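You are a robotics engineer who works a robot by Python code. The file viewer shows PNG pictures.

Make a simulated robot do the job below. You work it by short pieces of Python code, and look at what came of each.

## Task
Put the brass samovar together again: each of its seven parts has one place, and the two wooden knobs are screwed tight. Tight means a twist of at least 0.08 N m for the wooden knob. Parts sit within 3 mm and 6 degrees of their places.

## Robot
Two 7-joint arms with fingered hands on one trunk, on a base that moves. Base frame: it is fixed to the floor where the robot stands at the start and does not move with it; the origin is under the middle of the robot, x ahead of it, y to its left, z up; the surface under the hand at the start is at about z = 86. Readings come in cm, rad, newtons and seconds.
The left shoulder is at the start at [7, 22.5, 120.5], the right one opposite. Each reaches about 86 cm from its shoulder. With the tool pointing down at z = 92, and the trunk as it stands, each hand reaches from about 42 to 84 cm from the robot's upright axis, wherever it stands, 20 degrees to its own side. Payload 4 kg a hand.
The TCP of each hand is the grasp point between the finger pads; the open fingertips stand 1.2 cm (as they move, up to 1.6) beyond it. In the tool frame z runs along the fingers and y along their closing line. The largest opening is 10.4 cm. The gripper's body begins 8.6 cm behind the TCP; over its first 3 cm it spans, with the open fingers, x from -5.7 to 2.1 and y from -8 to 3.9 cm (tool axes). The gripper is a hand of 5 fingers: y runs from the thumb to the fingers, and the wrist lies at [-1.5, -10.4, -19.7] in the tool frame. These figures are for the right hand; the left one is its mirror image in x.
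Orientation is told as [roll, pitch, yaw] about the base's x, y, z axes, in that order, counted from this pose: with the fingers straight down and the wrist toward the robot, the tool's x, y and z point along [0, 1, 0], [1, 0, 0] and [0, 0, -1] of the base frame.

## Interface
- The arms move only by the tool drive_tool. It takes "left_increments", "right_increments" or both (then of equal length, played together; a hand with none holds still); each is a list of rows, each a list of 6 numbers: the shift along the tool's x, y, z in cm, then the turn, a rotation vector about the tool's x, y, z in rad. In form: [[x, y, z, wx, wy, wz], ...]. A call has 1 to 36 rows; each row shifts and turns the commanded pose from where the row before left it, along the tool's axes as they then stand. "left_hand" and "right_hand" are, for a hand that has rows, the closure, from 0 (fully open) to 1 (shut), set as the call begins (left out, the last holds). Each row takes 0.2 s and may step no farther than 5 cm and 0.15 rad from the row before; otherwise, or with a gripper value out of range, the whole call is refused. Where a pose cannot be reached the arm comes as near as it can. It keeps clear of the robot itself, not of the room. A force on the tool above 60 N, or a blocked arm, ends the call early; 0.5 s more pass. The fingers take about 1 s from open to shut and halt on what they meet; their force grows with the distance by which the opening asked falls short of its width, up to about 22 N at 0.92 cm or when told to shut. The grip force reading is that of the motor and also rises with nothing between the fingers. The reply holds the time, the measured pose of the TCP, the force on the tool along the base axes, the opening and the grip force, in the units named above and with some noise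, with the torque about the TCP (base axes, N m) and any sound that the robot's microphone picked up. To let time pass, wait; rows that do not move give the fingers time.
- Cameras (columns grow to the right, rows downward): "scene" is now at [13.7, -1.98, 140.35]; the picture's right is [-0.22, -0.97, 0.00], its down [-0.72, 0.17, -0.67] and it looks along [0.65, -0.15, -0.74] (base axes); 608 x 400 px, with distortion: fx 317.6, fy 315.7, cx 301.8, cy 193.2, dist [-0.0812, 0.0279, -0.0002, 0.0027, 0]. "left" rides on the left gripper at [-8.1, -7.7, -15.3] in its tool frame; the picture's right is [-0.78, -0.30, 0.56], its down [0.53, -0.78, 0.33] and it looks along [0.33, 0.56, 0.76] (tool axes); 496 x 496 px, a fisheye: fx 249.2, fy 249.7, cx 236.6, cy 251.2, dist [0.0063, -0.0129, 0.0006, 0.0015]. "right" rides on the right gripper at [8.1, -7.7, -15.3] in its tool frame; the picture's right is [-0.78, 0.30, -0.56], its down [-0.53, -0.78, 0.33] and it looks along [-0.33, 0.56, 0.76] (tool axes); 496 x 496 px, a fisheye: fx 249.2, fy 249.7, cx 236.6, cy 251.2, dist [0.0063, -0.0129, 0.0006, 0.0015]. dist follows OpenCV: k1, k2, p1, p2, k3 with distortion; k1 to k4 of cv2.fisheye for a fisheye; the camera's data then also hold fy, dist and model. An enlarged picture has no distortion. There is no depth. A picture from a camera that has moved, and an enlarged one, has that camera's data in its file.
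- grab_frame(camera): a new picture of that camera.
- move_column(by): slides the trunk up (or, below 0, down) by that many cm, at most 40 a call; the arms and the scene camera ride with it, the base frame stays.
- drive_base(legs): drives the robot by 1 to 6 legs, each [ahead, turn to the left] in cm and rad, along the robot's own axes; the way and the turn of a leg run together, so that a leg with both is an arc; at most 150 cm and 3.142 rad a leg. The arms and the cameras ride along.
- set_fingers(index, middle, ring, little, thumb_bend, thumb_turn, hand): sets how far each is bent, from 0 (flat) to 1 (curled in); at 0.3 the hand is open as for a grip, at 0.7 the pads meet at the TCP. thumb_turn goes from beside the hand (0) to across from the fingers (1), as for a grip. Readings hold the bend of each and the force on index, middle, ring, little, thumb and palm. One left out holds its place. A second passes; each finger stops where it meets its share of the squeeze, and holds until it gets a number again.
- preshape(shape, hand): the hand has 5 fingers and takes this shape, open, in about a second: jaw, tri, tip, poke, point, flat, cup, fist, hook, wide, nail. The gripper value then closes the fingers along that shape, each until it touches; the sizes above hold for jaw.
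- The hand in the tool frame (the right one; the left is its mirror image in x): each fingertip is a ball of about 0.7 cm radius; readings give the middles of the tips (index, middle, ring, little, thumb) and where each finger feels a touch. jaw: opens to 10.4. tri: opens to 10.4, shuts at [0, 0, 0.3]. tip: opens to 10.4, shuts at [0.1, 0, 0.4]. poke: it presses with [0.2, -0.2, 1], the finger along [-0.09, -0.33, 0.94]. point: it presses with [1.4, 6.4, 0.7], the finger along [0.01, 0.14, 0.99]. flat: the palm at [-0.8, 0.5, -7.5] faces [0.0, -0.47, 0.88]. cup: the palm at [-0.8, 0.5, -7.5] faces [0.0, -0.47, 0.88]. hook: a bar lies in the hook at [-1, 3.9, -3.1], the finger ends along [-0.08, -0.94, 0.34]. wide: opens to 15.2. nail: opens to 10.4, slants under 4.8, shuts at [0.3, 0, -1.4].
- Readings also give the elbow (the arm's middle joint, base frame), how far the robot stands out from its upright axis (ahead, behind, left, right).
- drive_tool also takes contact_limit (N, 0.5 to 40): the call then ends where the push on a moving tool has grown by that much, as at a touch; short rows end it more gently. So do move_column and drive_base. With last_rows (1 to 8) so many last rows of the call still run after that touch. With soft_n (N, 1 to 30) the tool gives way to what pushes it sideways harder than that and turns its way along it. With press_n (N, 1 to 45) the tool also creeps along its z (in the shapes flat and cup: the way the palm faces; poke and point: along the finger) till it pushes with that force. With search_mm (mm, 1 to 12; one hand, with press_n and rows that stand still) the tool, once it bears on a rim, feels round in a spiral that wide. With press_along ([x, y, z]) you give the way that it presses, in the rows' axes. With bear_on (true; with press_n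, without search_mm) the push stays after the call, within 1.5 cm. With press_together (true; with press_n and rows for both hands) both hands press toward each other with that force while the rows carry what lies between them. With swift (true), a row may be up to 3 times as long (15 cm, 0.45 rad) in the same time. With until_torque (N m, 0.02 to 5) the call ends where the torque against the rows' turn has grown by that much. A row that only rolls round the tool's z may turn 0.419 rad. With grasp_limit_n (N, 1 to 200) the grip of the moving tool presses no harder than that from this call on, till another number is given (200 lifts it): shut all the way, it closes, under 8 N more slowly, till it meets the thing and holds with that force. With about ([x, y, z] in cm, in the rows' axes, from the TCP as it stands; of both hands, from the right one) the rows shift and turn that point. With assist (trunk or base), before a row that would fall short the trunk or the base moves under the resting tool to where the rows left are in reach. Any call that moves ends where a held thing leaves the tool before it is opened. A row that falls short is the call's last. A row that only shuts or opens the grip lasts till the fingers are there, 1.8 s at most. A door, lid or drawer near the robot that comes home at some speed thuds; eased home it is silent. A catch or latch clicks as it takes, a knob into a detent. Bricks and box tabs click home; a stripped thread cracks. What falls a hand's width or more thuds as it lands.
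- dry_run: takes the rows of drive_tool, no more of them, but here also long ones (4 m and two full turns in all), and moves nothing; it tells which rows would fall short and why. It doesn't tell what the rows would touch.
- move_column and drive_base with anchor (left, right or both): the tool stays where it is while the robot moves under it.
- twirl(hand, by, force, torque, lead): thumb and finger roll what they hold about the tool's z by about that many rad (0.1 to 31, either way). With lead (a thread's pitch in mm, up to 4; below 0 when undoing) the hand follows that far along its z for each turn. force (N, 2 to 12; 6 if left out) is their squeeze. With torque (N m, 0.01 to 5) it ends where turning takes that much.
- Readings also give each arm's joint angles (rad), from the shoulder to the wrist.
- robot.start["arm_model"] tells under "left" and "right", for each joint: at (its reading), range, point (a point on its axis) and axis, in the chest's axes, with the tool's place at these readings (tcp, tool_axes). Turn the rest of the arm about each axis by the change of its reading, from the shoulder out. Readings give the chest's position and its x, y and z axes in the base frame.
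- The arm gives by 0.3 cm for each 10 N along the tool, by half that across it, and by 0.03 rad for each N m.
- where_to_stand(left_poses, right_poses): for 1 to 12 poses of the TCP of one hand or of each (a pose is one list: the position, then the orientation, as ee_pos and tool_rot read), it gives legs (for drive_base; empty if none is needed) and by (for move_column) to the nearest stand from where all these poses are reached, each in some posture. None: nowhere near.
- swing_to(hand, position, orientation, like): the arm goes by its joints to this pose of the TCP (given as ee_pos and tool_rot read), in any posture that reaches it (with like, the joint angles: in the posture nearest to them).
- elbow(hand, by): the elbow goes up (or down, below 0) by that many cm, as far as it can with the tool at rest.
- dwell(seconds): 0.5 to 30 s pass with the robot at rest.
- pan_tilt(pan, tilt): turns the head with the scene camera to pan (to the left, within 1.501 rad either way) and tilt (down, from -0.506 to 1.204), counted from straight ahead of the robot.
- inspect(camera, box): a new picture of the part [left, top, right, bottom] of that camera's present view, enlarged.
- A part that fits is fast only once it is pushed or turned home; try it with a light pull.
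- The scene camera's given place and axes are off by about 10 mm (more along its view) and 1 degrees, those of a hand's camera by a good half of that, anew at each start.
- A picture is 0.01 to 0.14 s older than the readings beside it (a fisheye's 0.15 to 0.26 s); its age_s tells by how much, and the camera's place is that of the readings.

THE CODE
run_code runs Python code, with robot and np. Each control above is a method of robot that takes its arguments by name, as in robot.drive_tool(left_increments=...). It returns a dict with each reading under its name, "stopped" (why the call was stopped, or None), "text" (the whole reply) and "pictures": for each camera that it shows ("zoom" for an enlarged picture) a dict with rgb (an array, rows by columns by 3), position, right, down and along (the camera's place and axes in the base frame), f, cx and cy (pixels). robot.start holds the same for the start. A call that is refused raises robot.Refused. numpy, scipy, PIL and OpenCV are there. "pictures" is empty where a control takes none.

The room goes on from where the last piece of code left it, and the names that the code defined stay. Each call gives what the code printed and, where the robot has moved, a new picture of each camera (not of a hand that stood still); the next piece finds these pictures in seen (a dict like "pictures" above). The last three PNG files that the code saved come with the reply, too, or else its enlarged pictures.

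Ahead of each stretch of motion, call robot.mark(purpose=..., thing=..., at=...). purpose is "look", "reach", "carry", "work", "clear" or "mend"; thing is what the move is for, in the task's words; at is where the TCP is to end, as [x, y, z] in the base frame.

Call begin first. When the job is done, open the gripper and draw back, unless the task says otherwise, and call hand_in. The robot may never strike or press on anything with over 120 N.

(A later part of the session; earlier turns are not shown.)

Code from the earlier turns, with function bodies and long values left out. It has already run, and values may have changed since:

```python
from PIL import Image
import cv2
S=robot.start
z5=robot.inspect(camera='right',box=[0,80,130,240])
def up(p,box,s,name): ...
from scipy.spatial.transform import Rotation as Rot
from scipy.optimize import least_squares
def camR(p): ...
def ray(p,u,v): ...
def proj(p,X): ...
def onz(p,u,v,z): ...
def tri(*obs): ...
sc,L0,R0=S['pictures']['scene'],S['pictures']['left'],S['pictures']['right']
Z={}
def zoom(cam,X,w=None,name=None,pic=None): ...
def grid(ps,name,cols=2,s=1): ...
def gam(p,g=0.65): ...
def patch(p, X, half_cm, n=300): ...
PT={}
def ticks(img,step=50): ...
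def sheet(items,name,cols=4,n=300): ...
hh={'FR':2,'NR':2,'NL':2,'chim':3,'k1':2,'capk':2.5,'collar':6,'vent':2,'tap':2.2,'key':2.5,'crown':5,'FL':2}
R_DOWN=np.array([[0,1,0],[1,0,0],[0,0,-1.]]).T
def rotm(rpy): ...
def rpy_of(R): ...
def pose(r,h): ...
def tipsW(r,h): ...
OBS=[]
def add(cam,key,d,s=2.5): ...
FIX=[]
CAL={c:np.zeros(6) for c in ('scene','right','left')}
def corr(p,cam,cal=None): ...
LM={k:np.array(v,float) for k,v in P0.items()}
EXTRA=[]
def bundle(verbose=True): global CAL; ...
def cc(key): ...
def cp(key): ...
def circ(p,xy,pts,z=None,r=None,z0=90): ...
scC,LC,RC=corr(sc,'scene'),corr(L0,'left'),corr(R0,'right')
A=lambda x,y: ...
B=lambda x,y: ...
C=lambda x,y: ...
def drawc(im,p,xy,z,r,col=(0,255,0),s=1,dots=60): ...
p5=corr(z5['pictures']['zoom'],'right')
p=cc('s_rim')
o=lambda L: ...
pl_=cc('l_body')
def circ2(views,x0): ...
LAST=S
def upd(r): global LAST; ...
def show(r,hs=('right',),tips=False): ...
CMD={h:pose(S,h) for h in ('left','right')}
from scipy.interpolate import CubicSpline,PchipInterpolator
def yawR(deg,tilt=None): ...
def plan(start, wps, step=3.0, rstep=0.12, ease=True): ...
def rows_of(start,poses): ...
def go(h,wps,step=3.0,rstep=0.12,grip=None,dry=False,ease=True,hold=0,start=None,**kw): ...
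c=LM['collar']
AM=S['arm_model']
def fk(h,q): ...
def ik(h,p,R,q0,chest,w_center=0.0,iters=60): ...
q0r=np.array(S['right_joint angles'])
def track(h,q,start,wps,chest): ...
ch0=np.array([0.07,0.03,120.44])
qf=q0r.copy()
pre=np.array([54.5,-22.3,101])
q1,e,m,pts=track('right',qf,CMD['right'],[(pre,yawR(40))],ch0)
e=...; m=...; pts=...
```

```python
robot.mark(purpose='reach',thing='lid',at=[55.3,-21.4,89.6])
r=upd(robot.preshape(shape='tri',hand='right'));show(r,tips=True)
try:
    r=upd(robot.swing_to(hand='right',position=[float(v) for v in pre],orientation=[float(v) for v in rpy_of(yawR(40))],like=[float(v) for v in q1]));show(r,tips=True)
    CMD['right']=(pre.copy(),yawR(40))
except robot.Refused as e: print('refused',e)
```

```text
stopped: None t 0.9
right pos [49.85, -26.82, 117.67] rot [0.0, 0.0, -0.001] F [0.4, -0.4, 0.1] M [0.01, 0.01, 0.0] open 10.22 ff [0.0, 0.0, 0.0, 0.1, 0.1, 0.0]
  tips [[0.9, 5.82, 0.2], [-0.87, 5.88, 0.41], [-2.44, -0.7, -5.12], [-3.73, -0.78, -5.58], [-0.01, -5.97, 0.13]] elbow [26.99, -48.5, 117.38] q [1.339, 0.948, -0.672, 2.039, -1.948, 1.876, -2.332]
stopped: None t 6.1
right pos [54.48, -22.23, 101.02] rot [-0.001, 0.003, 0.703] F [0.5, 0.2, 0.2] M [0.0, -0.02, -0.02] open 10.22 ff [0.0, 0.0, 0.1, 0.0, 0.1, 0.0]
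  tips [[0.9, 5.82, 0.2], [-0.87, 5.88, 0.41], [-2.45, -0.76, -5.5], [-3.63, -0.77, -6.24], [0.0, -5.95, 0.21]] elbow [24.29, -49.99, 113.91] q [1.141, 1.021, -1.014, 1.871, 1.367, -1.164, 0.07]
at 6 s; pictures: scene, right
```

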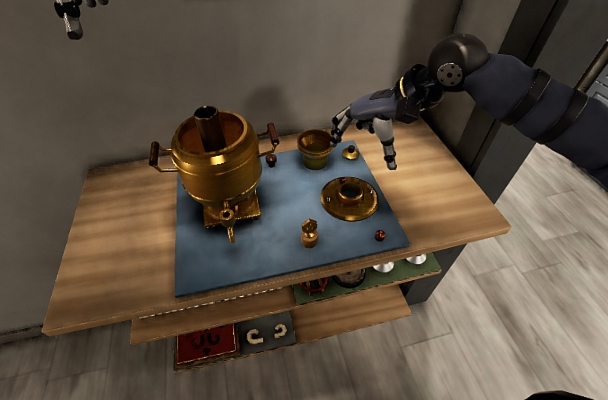

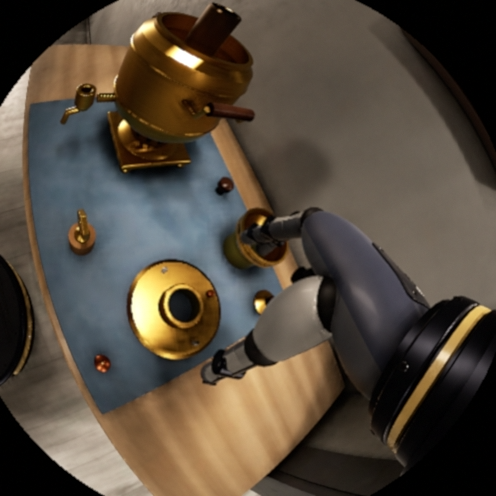

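```python
def uncorr_pt(p,cam,X):
    # point that, seen by the uncorrected camera, falls where X does in the corrected one
    q=corr(p,cam);c=(np.array(X)-q['position'])@camR(q);return np.array(p['position'])+camR(p)@c
def lms(cam,tag,keys,name='a.png',cols=4,mark=True):
    p=robot.grab_frame(camera=cam)['pictures'][cam];ims=[]
    for k in keys:
        X=uncorr_pt(p,cam,LM[k]);u,v=proj(p,X)[0];H,W=p['rgb'].shape[:2]
        if not(8<u<W-8 and 8<v<H-8): print(k,'out');continue
        D=np.linalg.norm(X-p['position']);w=max(40,int(2.6*hh.get(k,1.2)/D*p['f']*(W/H)))
        z=zoom(cam,X,w,tag+'_'+k,p);X=uncorr_pt(z,cam,LM[k])
        q=patch(z,X,hh.get(k,1.2),300);PT[tag+'_'+k]=q
        im=ticks(gam(q,0.7));cv2.putText(im,tag+'_'+k,(8,292),0,0.5,(0,255,0),1)
        if mark: cv2.circle(im,(150,150),2,(255,0,255),-1)
        ims.append(im)
    grid(ims,name,cols)
hh.update(collar=3.2,nip=1.2,sL=1.2,sR=1.2)
lms('right','r1',['NR','NL','chim','k1','collar','nip','sL','sR','vent','tap','key'])
print([ (Z[k]['position'],Z[k]['along']) for k in ('r1_NR','r1_k1','r1_key')])
zh=robot.inspect(camera='scene',box=[310,20,490,180])['pictures']['zoom']
Image.fromarray(cv2.resize(gam(zh,.6),None,fx=1.6,fy=1.6,interpolation=cv2.INTER_CUBIC)).save('b.png')
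```

```text
a.png cell 300 300
[(array([ 43.42, -21.  , 116.27]), array([ 0.64,  0.11, -0.76])), (array([ 43.42, -21.  , 116.27]), array([ 0.64,  0.11, -0.76])), (array([ 43.42, -21.  , 116.27]), array([ 0.64,  0.11, -0.76]))]
at 6 s; pictures: a.png, b.png
```

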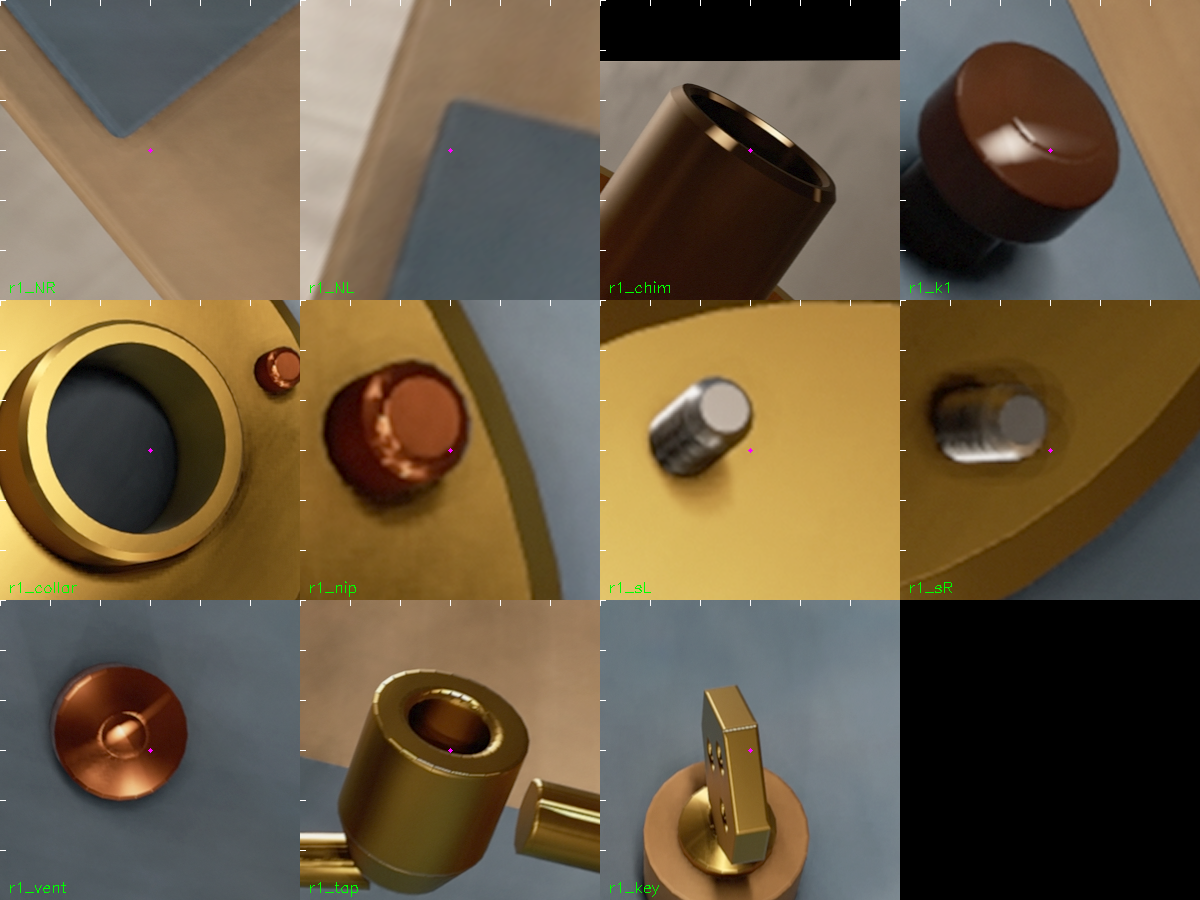

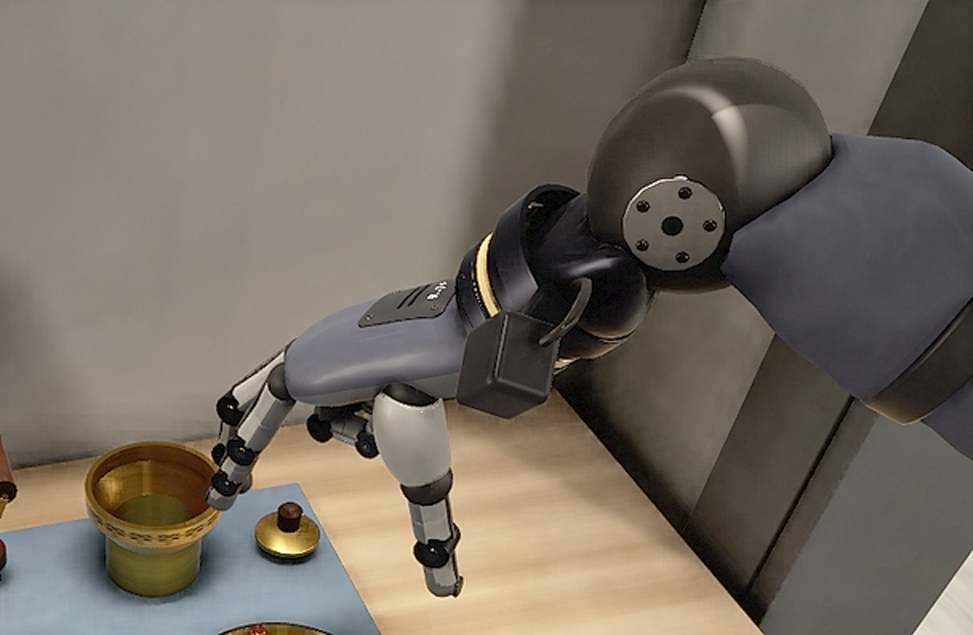

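```python
def addv(cam,tag,D,s=3):
    for k,uv in D.items():
        q=PT[tag+'_'+k];q['tag']=tag;OBS.append((cam,q,k,uv[0],uv[1],s))
for o in OBS: o[1].setdefault('tag',o[0][0]+'0')
addv('right','r1',dict(NR=(122,139),NL=(151,99),chim=(155,140),k1=(137,125.5),collar=(136.5,138),nip=(123,116),sL=(125,106),sR=(123,117),vent=(125,134),tap=(151,122.5),key=(140,129)))
VN={}
def bundle(verbose=True,only=None):
    names=[k for k in LM if any(o[2]==k for o in OBS)];cams=list(CAL)
    tags=sorted({o[1]['tag'] for o in OBS});n1=18+3*len(names)
    def unpack(x):
        return {c:x[6*i:6*i+6] for i,c in enumerate(cams)},{k:x[18+3*i:21+3*i] for i,k in enumerate(names)},{t:x[n1+6*i:n1+6*i+6] for i,t in enumerate(tags)}
    pre_=[]
    for cam,p,k,u,v,s in OBS:
        o,Rb=p['base'];d=Rb.T@ray(p,u,v)[1];e1=np.cross(d,[0,0,1.] if abs(d[2])<.9 else [1.,0,0]);e1/=np.linalg.norm(e1)
        pre_.append((o,Rb,np.array([e1,np.cross(d,e1)])*p['f']/s))
    cam_of={o[1]['tag']:o[0] for o in OBS}
    def res(x):
        cal,lm,vn=unpack(x);r=[]
        T={t:(cal[cam_of[t]][:3]+vn[t][:3],Rot.from_rotvec(cal[cam_of[t]][3:]+vn[t][3:]).as_matrix()) for t in tags}
        for (cam,p,k,u,v,s),(o,Rb,E) in zip(OBS,pre_):
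            t,dR=T[p['tag']];c=dR.T@(Rb.T@(lm[k]-o)-t);r.append(E@c/np.linalg.norm(c))
        for cam,p,X,u,v,s in FIX: r.append((proj(corr(p,cam,cal),X)[0]-(u,v))/s)
        for c in cams: r.append(cal[c]/([.6,.6,1,.012,.012,.012] if c=='scene' else [.4,.4,.6,.008,.008,.008]))
        for t in tags: r.append(vn[t]/([.05,.05,.05,.002,.002,.002] if t[0]!='s' else [.05,.05,.05,.001,.001,.001]))
        zs=np.array([lm[k][2] for k in ('FR','NR','NL','FL')]);r.append((zs-zs.mean())/0.03)
        r.append((lm['FR']+lm['NL']-lm['FL']-lm['NR'])[:2]/0.05)
        r.append([(lm['sL'][2]-lm['sR'][2])/0.03])
        for f in EXTRA: r.append(np.atleast_1d(f(lm)))
        return np.concatenate(r)
    x0=np.r_[np.concatenate([CAL[c] for c in cams]),np.concatenate([LM[k] for k in names]),np.concatenate([VN.get(t,np.zeros(6)) for t in tags])]
    s=least_squares(res,x0,loss='soft_l1',f_scale=2,x_scale='jac')
    cal,lm,vn=unpack(s.x);CAL.update(cal);LM.update(lm);VN.update(vn)
    sd=np.sqrt(np.diag(np.linalg.pinv(s.jac.T@s.jac)))
    if verbose:
        r=res(s.x);print('rms %.2f'%np.sqrt(np.mean(r**2)))
        for i,o in enumerate(OBS):
            if np.abs(r[2*i:2*i+2]).max()>2.5: print('  big',o[1]['tag'],o[2],r[2*i:2*i+2])
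        print('fix',r[2*len(OBS):2*len(OBS)+2*len(FIX)])
        for c in cams: print(c,CAL[c][:3],np.degrees(CAL[c][3:]))
        for t in tags[-12:]:
            if only is None: print(' ',t,VN[t][:3],VN[t][3:]*1000)
        for i,k in enumerate(names):
            if only is None or k in only: print(k,LM[k],sd[18+3*i:21+3*i])
bundle()
print(LAST['chest position'],LAST['chest axes'],LAST['robot x, y, heading'],seen['scene']['position'],seen['scene']['along'])
```

```text
rms 0.48
fix [-0.87 -0.14  0.77 -0.73  0.58  0.08 -1.68 -0.67  0.07  0.82  0.69 -0.38  0.59  0.56 -0.67 -1.1 ]
scene [-0.29  0.31  0.16] [-0.62 -0.3   0.67]
right [-0.15 -0.35 -0.48] [-0.28 -0.02 -0.14]
left [-0.64 -0.1   0.34] [-0.08  0.27  0.47]
  l0 [ 0.01  0.01 -0.01] [-0.43  0.6   0.08]
  r0 [-0.01 -0.02 -0.02] [ 0.52 -2.25  2.66]
  r1 [0.01 0.04 0.01] [-1.46  2.56 -2.54]
  s0 [-0.01  0.    0.01] [ 0.02 -0.21 -0.09]
FR [ 73.74 -28.76  87.48] [0.21 0.13 0.23]
NR [ 41.07 -29.04  87.5 ] [0.13 0.13 0.23]
NL [40.69 15.63 87.5 ] [0.13 0.12 0.23]
chim [ 59.23   3.92 111.13] [0.12 0.08 0.15]
k1 [69.33 -6.59 90.02] [0.17 0.09 0.22]
capk [ 68.02 -25.94  90.59] [0.19 0.12 0.23]
collar [ 54.93 -21.27  90.23] [0.16 0.1  0.26]
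vent [ 43.88 -23.67  89.31] [0.12 0.1  0.23]
tap [48.06  3.81 98.33] [0.11 0.08 0.18]
key [ 46.35 -10.16  94.51] [0.11 0.08 0.2 ]
crown [ 68.12 -17.05  93.79] [0.2  0.11 0.25]
FL [73.37 15.88 87.5 ] [0.21 0.14 0.23]
nip [ 59.71 -21.21  89.01] [0.18 0.09 0.26]
sL [ 54.96 -16.45  89.24] [0.15 0.08 0.24]
sR [ 55.01 -26.03  89.24] [0.16 0.11 0.24]
[0.1, -0.01, 120.61] [[1.0, 0.0, -0.0003], [0.0, 1.0, 0.0001], [0.0003, -0.0001, 1.0]] [0.2, 0.11, -0.001] [ 13.71  -1.98 140.43] [ 0.65 -0.15 -0.74]
at 6 s; pictures: none, as the robot has not moved
```

```python
np.set_printoptions(precision=3)
def camtool(p,P,R): return R.T@(np.array(p['position'])-P),Rot.from_matrix(R.T@camR(p)).as_rotvec()
print('start',camtool(R0,*pose(S,'right')))
print('now (reading)',camtool(seen['right'],*pose(LAST,'right')))
print('now (cmd)',camtool(seen['right'],*CMD['right']))
g=robot.grab_frame(camera='right');print(g.keys(),g['text']);print(camtool(g['pictures']['right'],*CMD['right']))
for i in range(3):
    r=upd(robot.dwell(seconds=0.5));g=robot.grab_frame(camera='right')['pictures']['right']
    print(r['right_ee_pos'],r['right_tool_rot'],r['right_joint angles'],camtool(g,*CMD['right']),camtool(g,*pose(r,'right')))
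np.set_printoptions(precision=2)
```

```text
start (array([  7.962,  -7.688, -15.25 ]), array([-0.671,  0.672,  2.508]))
now (reading) (array([  8.074,  -7.688, -15.235]), array([-0.673,  0.677,  2.506]))
now (cmd) (array([  8.118,  -7.652, -15.27 ]), array([-0.671,  0.674,  2.502]))
dict_keys(['stopped', 'text', 'taken', 'pictures']) taken
(array([  8.118,  -7.652, -15.27 ]), array([-0.671,  0.674,  2.502]))
[54.49, -22.25, 101.0] [-0.002, 0.001, 0.697] [1.141, 1.021, -1.016, 1.873, 1.361, -1.164, 0.079] (array([  8.199,  -7.453, -15.26 ]), array([-0.674,  0.671,  2.51 ])) (array([  8.115,  -7.502, -15.269]), array([-0.672,  0.673,  2.509]))
[54.51, -22.26, 101.0] [-0.002, -0.001, 0.697] [1.141, 1.021, -1.014, 1.871, 1.361, -1.164, 0.077] (array([  8.184,  -7.466, -15.26 ]), array([-0.674,  0.672,  2.509])) (array([  8.121,  -7.494, -15.284]), array([-0.671,  0.672,  2.51 ]))
[54.5, -22.26, 101.0] [-0.002, -0.001, 0.697] [1.141, 1.021, -1.014, 1.871, 1.361, -1.164, 0.077] (array([  8.184,  -7.466, -15.26 ]), array([-0.674,  0.672,  2.509])) (array([  8.114,  -7.486, -15.284]), array([-0.671,  0.671,  2.51 ]))
at 8 s; pictures: scene
```

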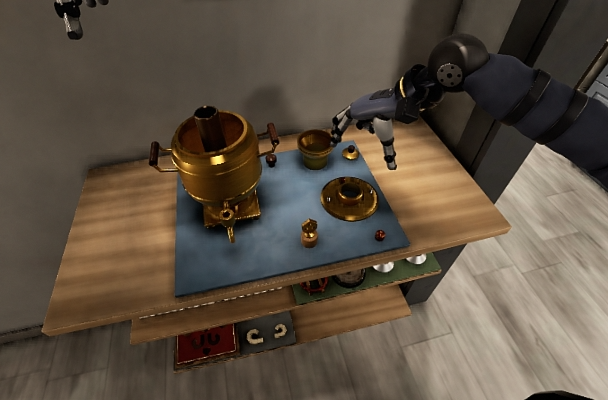

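```python
lms('right','r2',['NR','NL','chim','k1','collar','nip','sL','sR','vent','tap','key'])
print(Z['r2_NR']['position'],Z['r2_NR']['age_s'],Z['r1_NR']['age_s'])
T=tipsW(LAST,'right');ims=[]
for cam in ('right','scene'):
    p=robot.grab_frame(camera=cam)['pictures'][cam]
    for i in (0,4):
        key='%s2_tr%d'%(cam[0],i);X=uncorr_pt(p,cam,T[i]);zoom(cam,X,60,key,p)
        q=patch(Z[key],X,2.0,300);PT[key]=q;im=ticks(gam(q,0.6));qc=corr(q,cam)
        for t in T:
            c=proj(qc,t)[0];D=np.linalg.norm(t-q['position']);cv2.circle(im,(int(c[0]),int(c[1])),int(0.7*q['f']/D),(0,255,0),1)
        ims.append(im)
grid(ims,'b.png',4);print(LAST['right_fingertips'])
```

```text
a.png cell 300 300
[ 43.52 -20.83 116.26] 0.166 0.161
b.png cell 300 300
[[0.9, 5.82, 0.2], [-0.87, 5.88, 0.41], [-2.45, -0.76, -5.5], [-3.63, -0.77, -6.24], [0.0, -5.95, 0.21]]
at 8 s; pictures: a.png, b.png
```

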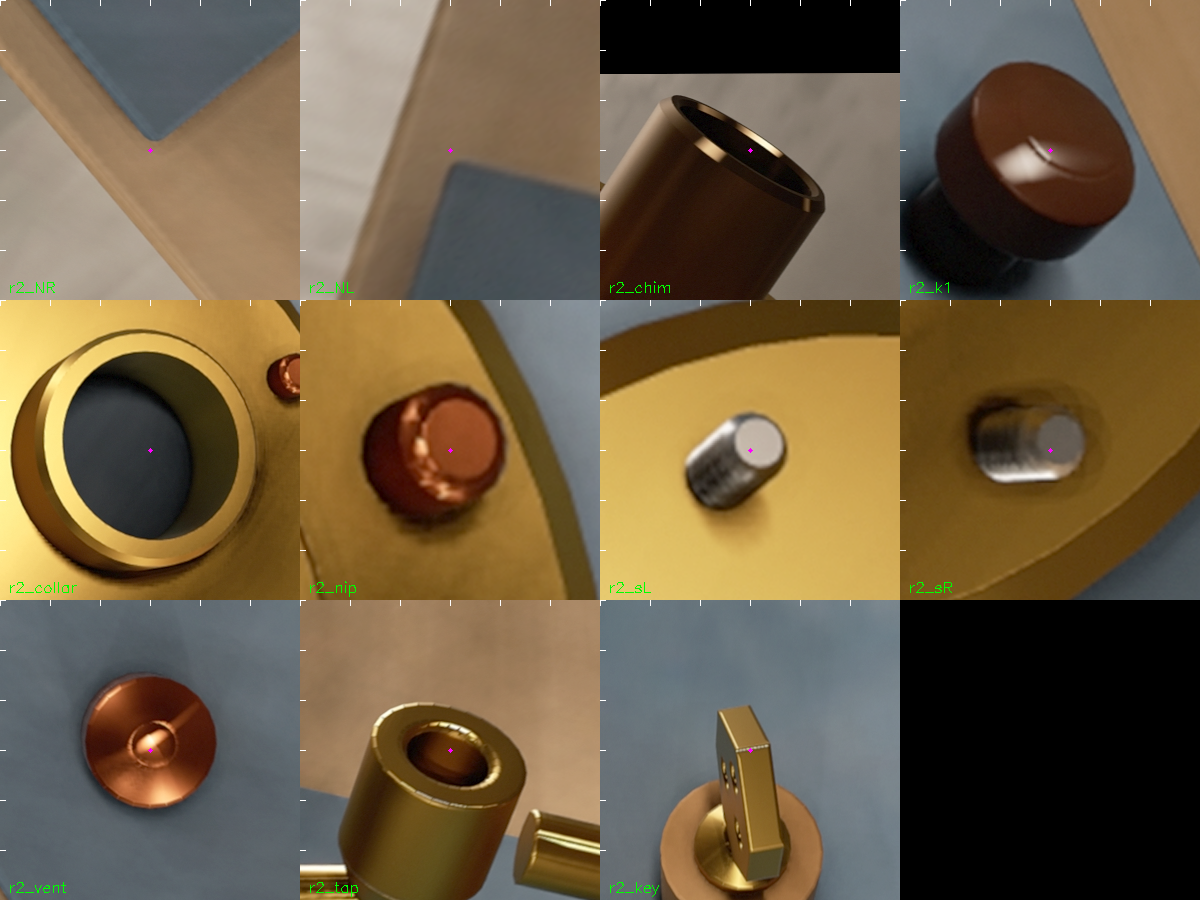

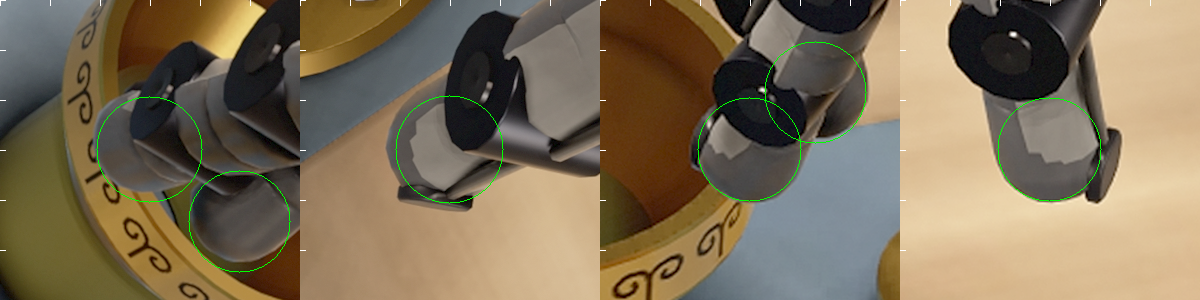

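```python
addv('right','r2',dict(NR=(155,143),NL=(154,160),chim=(144,152),k1=(153,144.5),collar=(150.5,145.5),nip=(161,138),sL=(158,141),sR=(160,138),vent=(154,143),tap=(149,155),key=(153,148)))
for key,i,uv,s in (('r2_tr0',0,(146,141),8),('r2_tr4',4,(140,150),8),('s2_tr0',0,(150,150),4),('s2_tr4',4,(151,150),4)):
    FIX.append(({'r':'right','s':'scene'}[key[0]],PT[key],T[i],uv[0],uv[1],s))
bundle()
c=LM['collar'].copy()
robot.mark(purpose='reach',thing='lid',at=[float(c[0]),float(c[1]),float(c[2]-0.1)])
r=go('right',[([c[0],c[1],c[2]+4],yawR(40)),([c[0],c[1],c[2]+0.2],None)],step=2.2,grip=0.3,hold=2);show(r,tips=True)
print(tipsW(r,'right'))
```

```text
rms 0.49
fix [-1.17 -0.53  0.41 -0.86  0.73  0.13 -1.66 -0.57  0.09  0.78  0.69 -0.45  0.61  0.57 -0.71 -1.16  0.14  0.64  0.83 -0.19  0.13  0.02 -0.06  0.02]
scene [-0.23  0.35  0.19] [-0.57 -0.36  0.65]
right [-0.09 -0.28 -0.43] [-0.18 -0.1  -0.07]
left [-0.64 -0.11  0.35] [-0.08  0.21  0.42]
  l0 [ 0.01  0.01 -0.01] [-0.34  0.42  0.04]
  r0 [-0.02 -0.03 -0.01] [ 1.15 -1.76  2.22]
  r1 [-0.01  0.01  0.03] [-1.42  4.03 -4.15]
  r2 [ 0.02  0.03 -0.04] [-0.52 -1.44  1.28]
  s0 [-0.02  0.    0.01] [ 0.04 -0.3  -0.11]
FR [ 73.86 -28.76  87.42] [0.18 0.1  0.18]
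NR [ 41.15 -29.06  87.43] [0.1  0.1  0.18]
NL [40.74 15.65 87.43] [0.12 0.1  0.18]
chim [ 59.29   3.93 111.09] [0.11 0.07 0.12]
k1 [69.42 -6.57 89.97] [0.15 0.07 0.17]
capk [ 68.13 -25.95  90.53] [0.16 0.09 0.19]
collar [ 55.01 -21.27  90.17] [0.14 0.08 0.23]
vent [ 43.96 -23.69  89.24] [0.1  0.08 0.19]
tap [48.11  3.82 98.26] [0.09 0.07 0.15]
key [ 46.41 -10.17  94.44] [0.09 0.06 0.16]
crown [ 68.22 -17.05  93.74] [0.18 0.09 0.21]
FL [73.46 15.93 87.43] [0.19 0.13 0.18]
nip [ 59.82 -21.22  88.96] [0.16 0.07 0.22]
sL [ 55.05 -16.45  89.17] [0.12 0.06 0.2 ]
sR [ 55.12 -26.05  89.17] [0.13 0.08 0.2 ]
stopped: None t 9.5
right pos [54.95, -21.4, 90.17] rot [-0.002, 0.001, 0.697] F [0.8, 0.3, 0.4] M [0.01, -0.01, 0.01] open 7.51 ff [0.0, 0.0, 0.1, 0.1, 0.0, 0.0]
  tips [[0.92, 4.21, 0.44], [-0.84, 4.27, 0.44], [-2.56, -0.68, -5.6], [-3.75, -0.79, -6.21], [0.05, -4.39, 0.37]] elbow [23.8, -48.6, 109.99] q [0.97, 0.979, -1.115, 1.808, 1.204, -0.946, 0.068]
  | left_mean force: [0.29, -0.24, -0.01]
  | right_mean force: [0.25, -0.03, -0.26]
  | right joints allow a turn about the tool's z of: [2.793, -2.967]
[[ 57.59 -17.99  89.72]
 [ 58.76 -19.3   89.73]
 [ 56.07 -23.79  95.78]
 [ 56.75 -24.77  96.39]
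 [ 51.55 -24.18  89.8 ]]
at 10 s; pictures: scene, right
```

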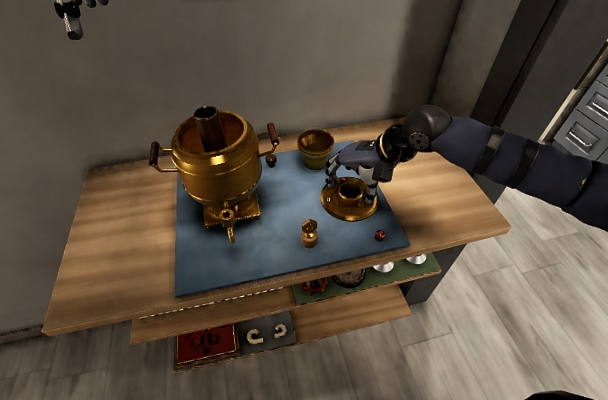

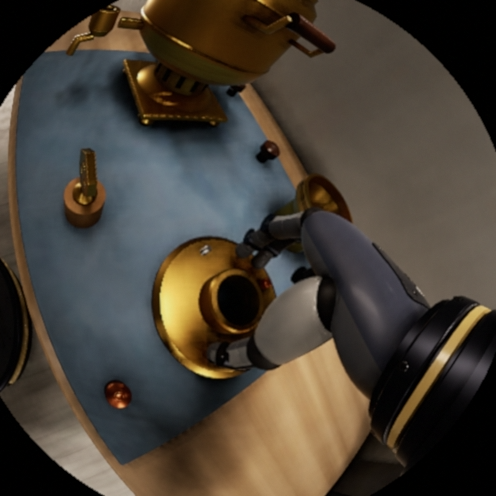

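```python
LM['k2']=np.array([71.1,6.85,LM['k1'][2]]);hh['k2']=3
hh['k1']=2.6
lms('right','r3',['NR','NL','k1','k2','collar','sL','vent','key'])
p=zoom('scene',[55,-21.3,91],90,'s3');Image.fromarray(cv2.resize(gam(p,.7),None,fx=1.5,fy=1.5,interpolation=cv2.INTER_CUBIC)).save('b.png')
```

```text
a.png cell 300 300
at 10 s; pictures: a.png, b.png
```

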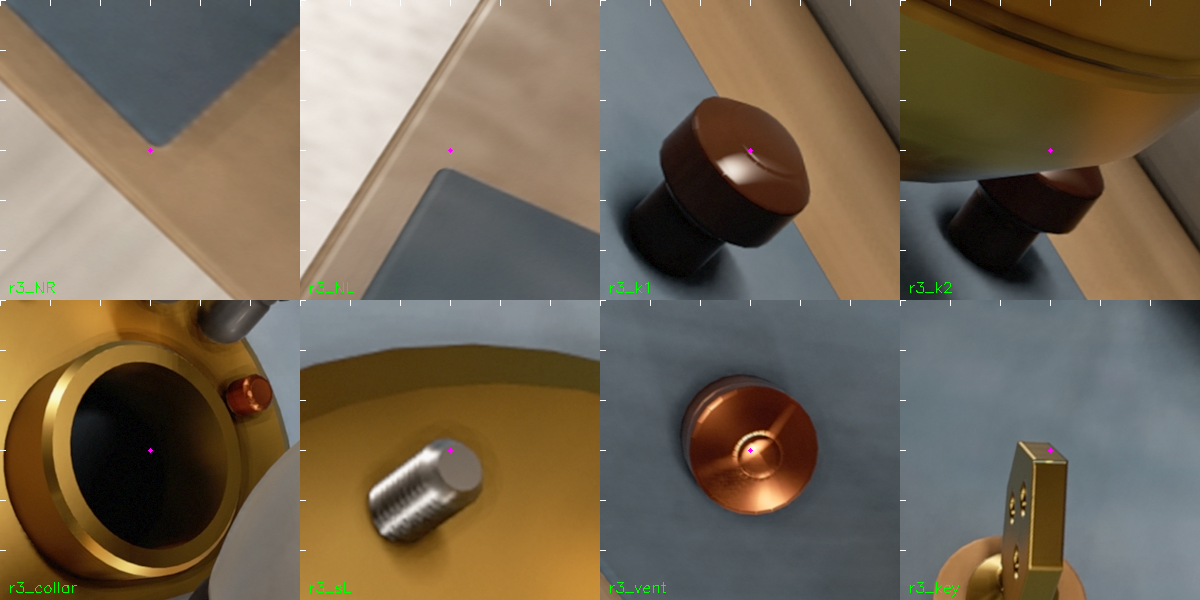

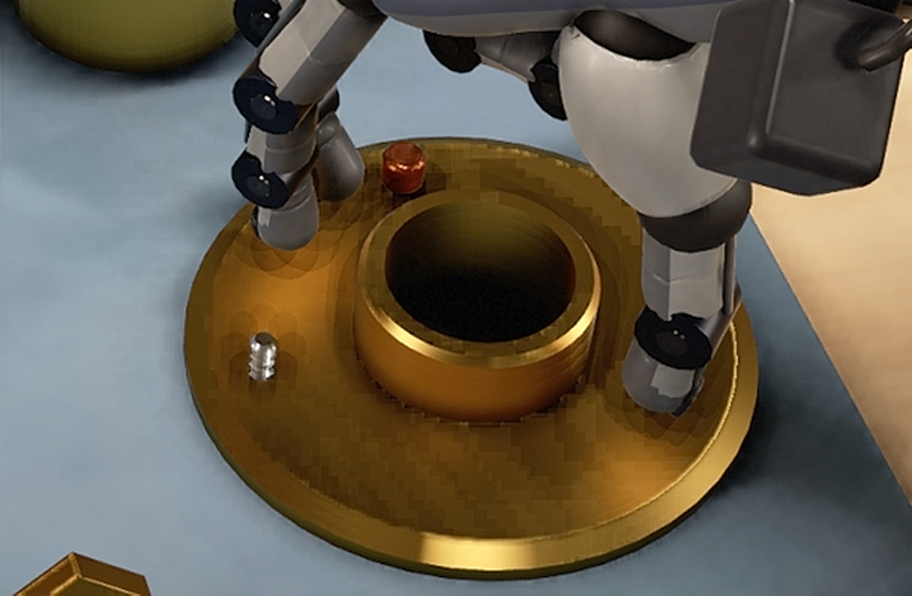

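```python
addv('right','r3',dict(NR=(159,149),NL=(142,165),k1=(153,153),collar=(149,155.5),sL=(157,167),vent=(159,157),key=(151,161)),4)
bundle(only=['collar','chim','NR','vent','key','tap','k1'])
c=LM['collar'].copy()
CMD['right']=(CMD['right'][0],CMD['right'][1])
off=CMD['right'][0]-pose(LAST,'right')[0];print('cmd-meas',off)
tgt=np.array([c[0],c[1],c[2]-0.42])
r=go('right',[(tgt,yawR(40))],start=(pose(LAST,'right')[0],yawR(40)),hold=1);show(r)
r=go('right',[(tgt,None)],grip=1.0,grasp_limit_n=18,hold=2);show(r,tips=True)
print(tipsW(r,'right'))
```

```text
rms 0.50
fix [-1.19 -0.51  0.36 -0.68  0.82  0.17 -1.62 -0.47  0.06  0.78  0.63 -0.48  0.69  0.57 -0.64 -1.2   0.11  0.66  0.77 -0.    0.11 -0.03 -0.14 -0.03]
scene [-0.22  0.38  0.17] [-0.55 -0.38  0.64]
right [-0.08 -0.29 -0.4 ] [-0.21 -0.12 -0.06]
left [-0.63 -0.1   0.36] [-0.05  0.18  0.4 ]
NR [ 41.19 -29.14  87.3 ] [0.1  0.09 0.16]
chim [ 59.34   3.94 111.03] [0.1  0.07 0.11]
k1 [69.51 -6.58 89.88] [0.13 0.07 0.15]
collar [ 55.08 -21.32  90.02] [0.13 0.07 0.2 ]
vent [ 44.   -23.75  89.13] [0.09 0.08 0.17]
tap [48.15  3.82 98.17] [0.09 0.07 0.13]
key [ 46.46 -10.19  94.34] [0.08 0.06 0.14]
cmd-meas [0.06 0.13 0.2 ]
stopped: None t 10.2
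right pos [55.02, -21.22, 89.75] rot [-0.002, -0.001, 0.697] F [-0.8, 0.8, -0.6] M [0.01, 0.01, -0.01] open 7.51 ff [0.0, 0.1, 0.1, 0.1, 0.1, 0.1]
  | right joints allow a turn about the tool's z of: [2.793, -2.967]
stopped: None t 12.9
right pos [55.01, -21.19, 89.73] rot [-0.002, -0.001, 0.697] F [-0.1, -0.5, -0.6] M [0.01, -0.02, 0.0] open 4.08 ff [10.5, 7.6, 0.0, 0.0, 17.5, 0.1]
  tips [[0.93, 2.76, 0.39], [-0.89, 2.94, 0.4], [-2.46, -0.67, -6.37], [-3.6, -0.73, -6.72], [0.03, -3.08, 0.32]] elbow [24.04, -48.74, 109.98] q [0.962, 0.972, -1.117, 1.798, 1.197, -0.934, 0.063]
  | left_mean force: [-0.06, 0.02, -0.14]
  | right_mean force: [0.17, 0.6, 0.1]
  | right_touch: [[0.81, 2.27, 0.36], [-0.87, 2.38, 0.41], -, -, [0.02, -2.57, 0.22]]
  | right joints allow a turn about the tool's z of: [2.793, -2.967]
[[ 56.53 -18.71  89.34]
 [ 57.84 -19.99  89.33]
 [ 56.06 -23.5   96.1 ]
 [ 56.75 -24.41  96.46]
 [ 52.63 -23.14  89.41]]
at 13 s; pictures: scene, right
```

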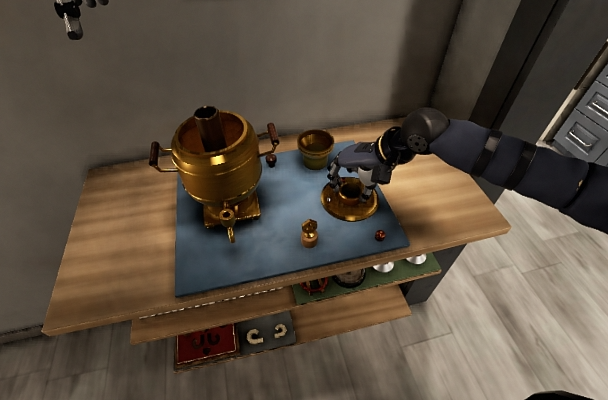

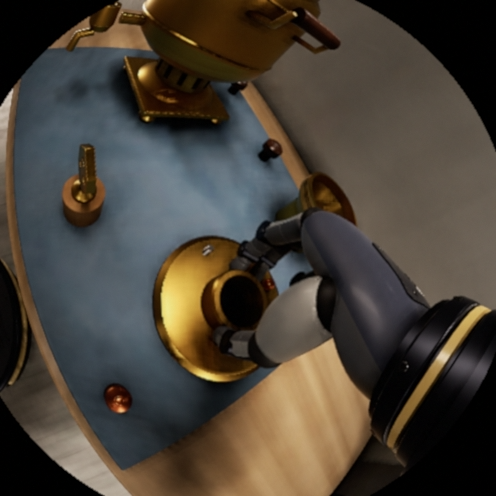

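```python
CMD['right']=(np.array([55.14,-21.19,89.80]),yawR(40))
ch=LM['chim']
robot.mark(purpose='carry',thing='lid',at=[float(ch[0]),float(ch[1]),109.7])
p0=CMD['right'][0]
r=go('right',[(p0+[0,0,3],None),([55.6,-19,105],None),([57.3,-10,115.3],None),([ch[0],ch[1],114.6],None)],step=3.0,hold=3);show(r,tips=True)
print(CMD['right'][0])
```

```text
stopped: stopped in row 8 (right hand): the held thing left the tool; the commanded pose is now the measured one t 14.9
right pos [55.25, -19.91, 101.86] rot [-0.002, -0.001, 0.697] F [-0.7, -0.3, 0.0] M [0.01, 0.01, -0.01] open 1.51 ff [0.1, 0.0, 0.0, 0.0, 0.1, 0.0]
  tips [[0.85, 1.33, 0.39], [-0.94, 1.69, 0.44], [-2.5, -0.76, -5.57], [-3.61, -0.83, -6.16], [0.0, -1.47, 0.24]] elbow [26.32, -48.26, 113.85] q [1.197, 0.955, -1.044, 1.855, 1.34, -1.196, 0.131]
  | right joints allow a turn about the tool's z of: [3.142, -2.967]
  | stopped in row 8 (right hand): the held thing left the tool; the commanded pose is now the measured one
[ 55.25 -19.91 101.86]
at 15 s; pictures: scene, right
```

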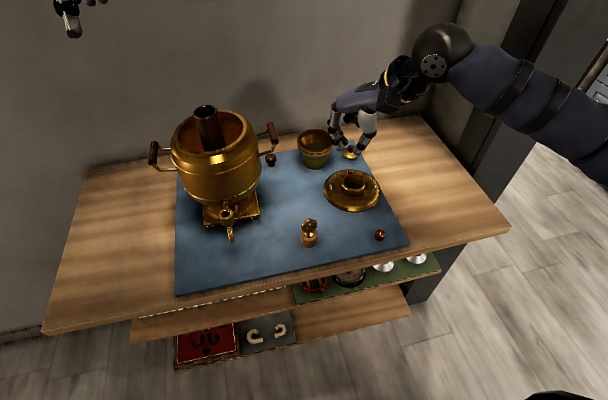

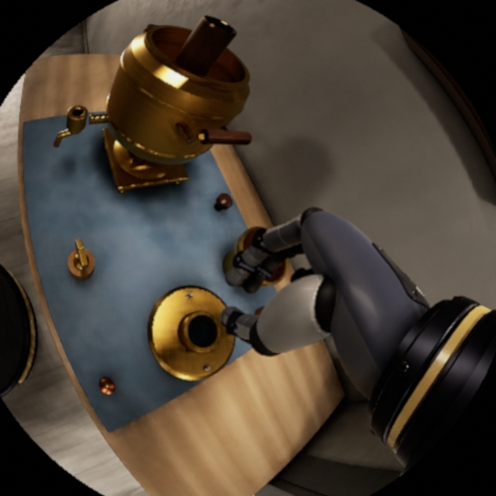

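```python
old=dict(seen)
r=upd(robot.dwell(seconds=1.0));show(r,tips=True)
p=zoom('scene',[55,-21.3,89],100,'s4');q=zoom('right',[55,-21.3,89],130,'r4')
grid([gam(p,.7),gam(q,.7)],'a.png',2)
```

```text
stopped: None t 16.3
right pos [55.3, -20.05, 101.88] rot [-0.002, -0.001, 0.697] F [-0.9, 0.0, 0.2] M [0.04, 0.0, 0.01] open 0.03 ff [0.0, 0.0, 0.1, 0.0, 0.0, 0.0]
  tips [[0.56, 0.44, 0.41], [-0.96, 0.43, 0.27], [-2.51, -0.69, -6.09], [-3.64, -0.75, -6.58], [-0.03, -0.07, 0.17]] elbow [26.57, -48.48, 113.86] q [1.197, 0.956, -1.044, 1.854, 1.34, -1.194, 0.129]
  | left_mean force: [-0.13, -0.09, 0.24]
  | right_mean force: [-0.02, -0.24, -0.1]
a.png cell 608 496
at 16 s; pictures: scene, right, a.png
```

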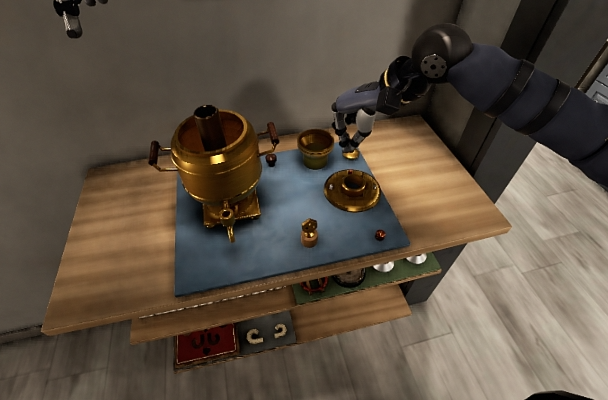

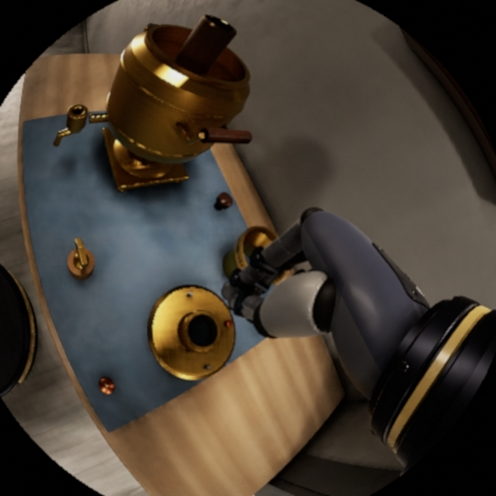

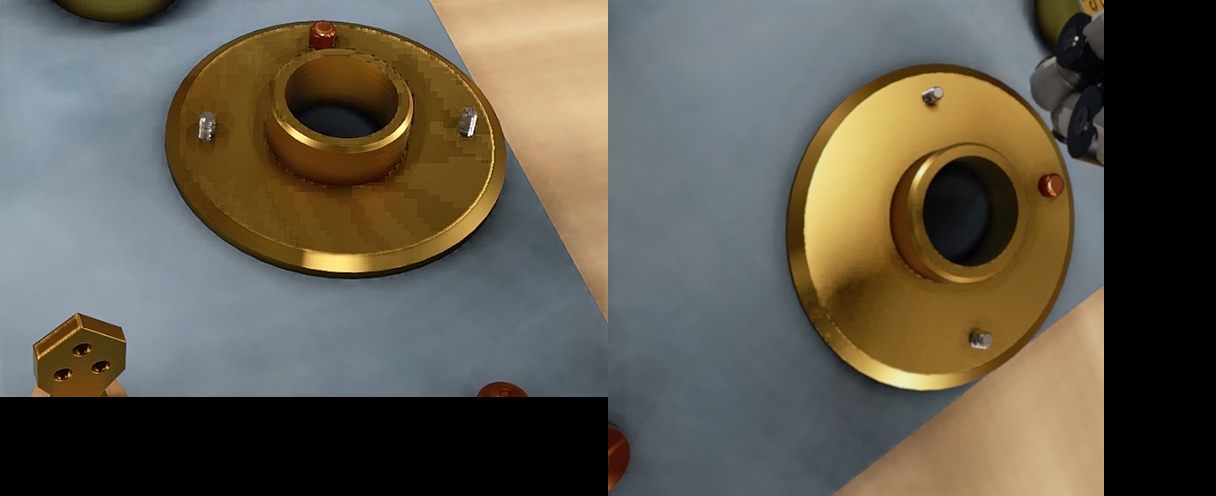

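```python
ps,pr=cc('s4'),cc('r4')
for k,a,b in (('sL',(207,115),(938-608,92)),('sR',(470,110),(986-608,339)),('nip',(323,27),(1055-608,183)),('collar',(343,95),(971-608,211))):
    print(k,tri((ps,*a),(pr,*b)),LM[k])
print(LAST['text'][-600:])
Image.fromarray(cv2.resize(gam(zoom('scene',[56.5,-22,88],75,'s4b'),.55),None,fx=1.8,fy=1.8,interpolation=cv2.INTER_CUBIC)).save('a.png')
```

```text
sL (array([ 58.28, -17.96,  89.03]), [0.04, 0.04]) [ 55.12 -16.49  89.05]
sR (array([ 56.15, -27.32,  89.12]), [0.06, 0.06]) [ 55.2  -26.11  89.05]
nip (array([ 61.83, -23.63,  88.86]), [0.06, 0.06]) [ 59.9  -21.27  88.85]
collar (array([ 57.11, -22.67,  90.11]), [0.04, 0.04]) [ 55.08 -21.32  90.02]
 tri
right_bend: [0.7, 0.71, 0.98, 0.99, 0.7, 1.0]
right_finger forces: [0.0, 0.0, 0.1, 0.0, 0.0, 0.0]
right_fingertips: [[0.56, 0.44, 0.41], [-0.96, 0.43, 0.27], [-2.51, -0.69, -6.09], [-3.64, -0.75, -6.58], [-0.03, -0.07, 0.17]]
right_joint angles: [1.197, 0.956, -1.044, 1.854, 1.34, -1.194, 0.129]
right_elbow: [26.57, -48.48, 113.86]
trunk travel left (down, up): [-69.9, 24.1]
robot x, y, heading: [0.2, 0.11, -0.001]
stands out: [66.9, 27.0, 46.1, 56.3]
chest position: [-0.07, 0.11, 120.5]
chest axes: [[1.0, 0.0, -0.0002], [0.0, 1.0, 0.0], [0.0002, 0.0, 1.0]]
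head pan, tilt: [-0.223, 0.838]
at 16 s; pictures: a.png
```

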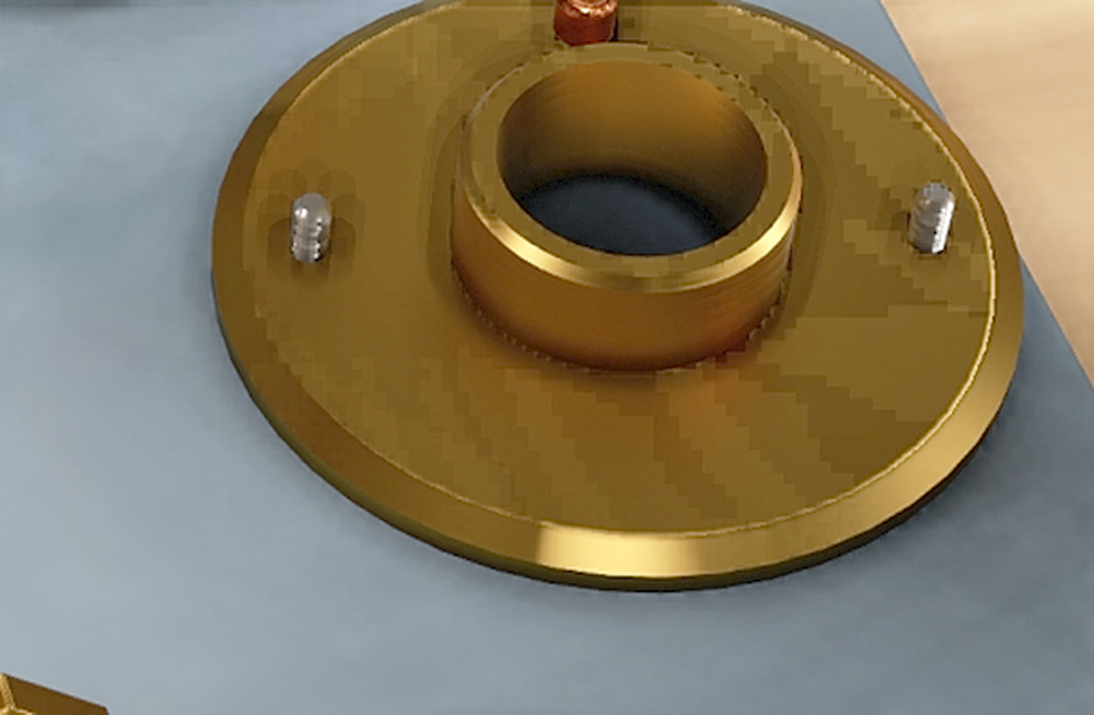

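```python
lid=np.array([57.16,-22.65]);lid_yaw=-12.7
CMD['right']=(np.array([55.30,-20.0,101.87]),yawR(40))
robot.mark(purpose='mend',thing='lid',at=[57.16,-22.65,89.4])
r=go('right',[([57.0,-22.4,95],yawR(34)),([lid[0],lid[1],89.9],yawR(33))],step=2.0,grip=0.33,hold=3);show(r,tips=True)
print(tipsW(r,'right'))
ps=zoom('scene',[57.1,-22.6,90],80,'s5');pr=zoom('right',[57.1,-22.6,89.5],110,'r5')
grid([gam(ps,.7),gam(pr,.7)],'a.png',2)
```

```text
stopped: None t 18.7
right pos [57.2, -22.68, 89.91] rot [-0.003, 0.001, 0.579] F [-1.2, -0.4, 0.1] M [0.02, -0.01, -0.02] open 6.9 ff [0.0, 0.0, 0.0, 0.0, 0.1, 0.1]
  tips [[0.87, 4.16, 0.38], [-0.74, 4.2, 0.42], [-2.47, -0.73, -5.5], [-3.63, -0.76, -6.26], [-0.05, -4.28, 0.28]] elbow [24.45, -48.59, 110.07] q [0.993, 0.96, -1.129, 1.749, 1.145, -0.941, 0.169]
  | left_mean force: [0.11, 0.01, 0.18]
  | right_mean force: [0.01, 0.21, -0.13]
  | right joints allow a turn about the tool's z of: [2.793, -2.967]
[[ 60.21 -19.68  89.52]
 [ 61.12 -21.    89.49]
 [ 57.94 -25.13  95.42]
 [ 58.55 -26.12  96.18]
 [ 53.65 -25.06  89.63]]
a.png cell 608 496
at 19 s; pictures: scene, right, a.png
```

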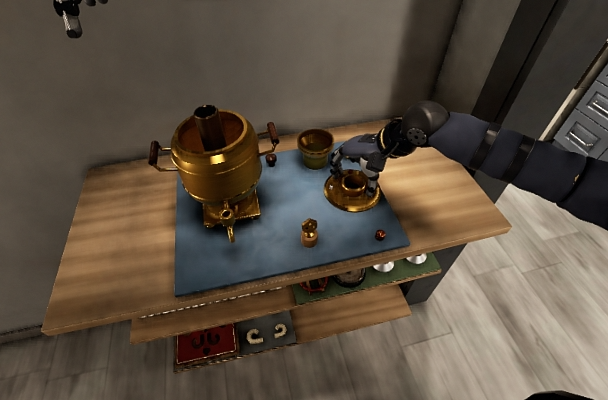

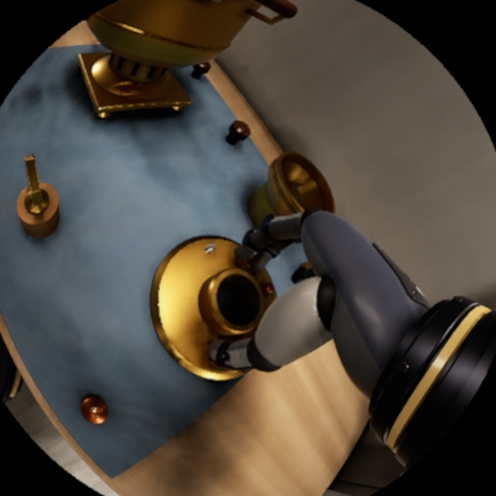

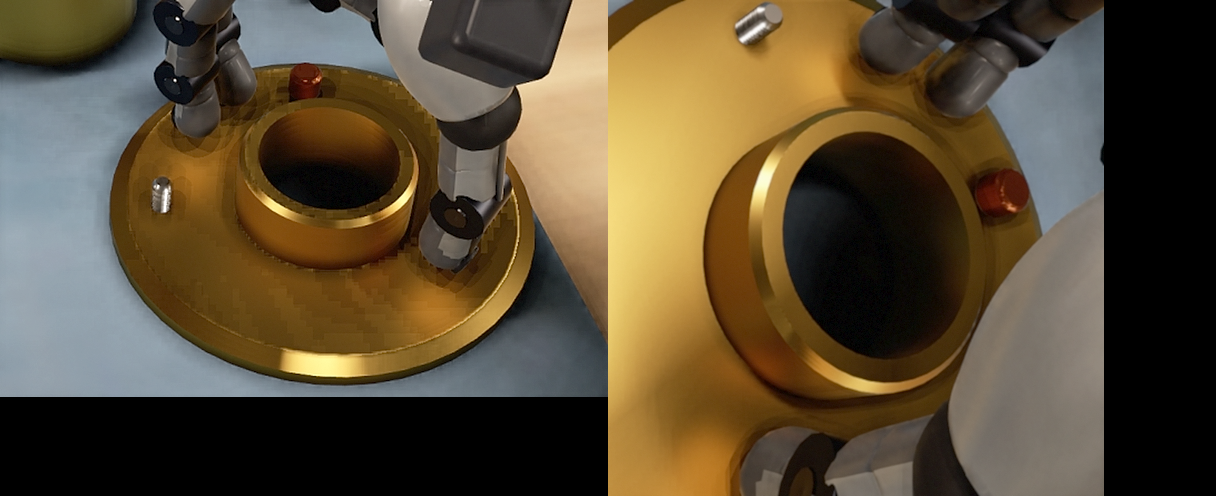

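```python
def touch(r,h): return r.get(h+'_touch')
p0=CMD['right'][0].copy()
r=go('right',[(p0-[0,0,1.2],None)],step=0.15,ease=False,contact_limit=2.5);show(r,tips=True)
print(tipsW(r,'right')[[0,1,4]])
```

```text
stopped: stopped in row 8 (right hand): the force on the tool changed by as much as was asked; the commanded pose now lies on the row's line, as far along as the tool got t 20.9
right pos [57.15, -22.67, 89.09] rot [-0.002, -0.001, 0.577] F [-0.9, 1.2, 0.5] M [0.0, -0.05, 0.01] open 6.9 ff [0.1, 1.0, 0.0, 0.1, 0.0, 0.0]
  tips [[0.87, 4.16, 0.38], [-0.94, 4.23, 0.45], [-2.47, -0.73, -5.5], [-3.63, -0.76, -6.26], [-0.05, -4.28, 0.28]] elbow [24.77, -48.64, 109.58] q [0.977, 0.956, -1.131, 1.738, 1.136, -0.923, 0.164]
  | right_touch: [-, [-1.21, 4.21, 1.14], -, -, -]
  | right joints allow a turn about the tool's z of: [2.793, -2.967]
  | stopped in row 8 (right hand): the force on the tool changed by as much as was asked; the commanded pose now lies on the row's line, as far along as the tool got
[[ 60.16 -19.67  88.71]
 [ 61.21 -21.15  88.65]
 [ 53.59 -25.05  88.81]]
at 21 s; pictures: scene, right
```

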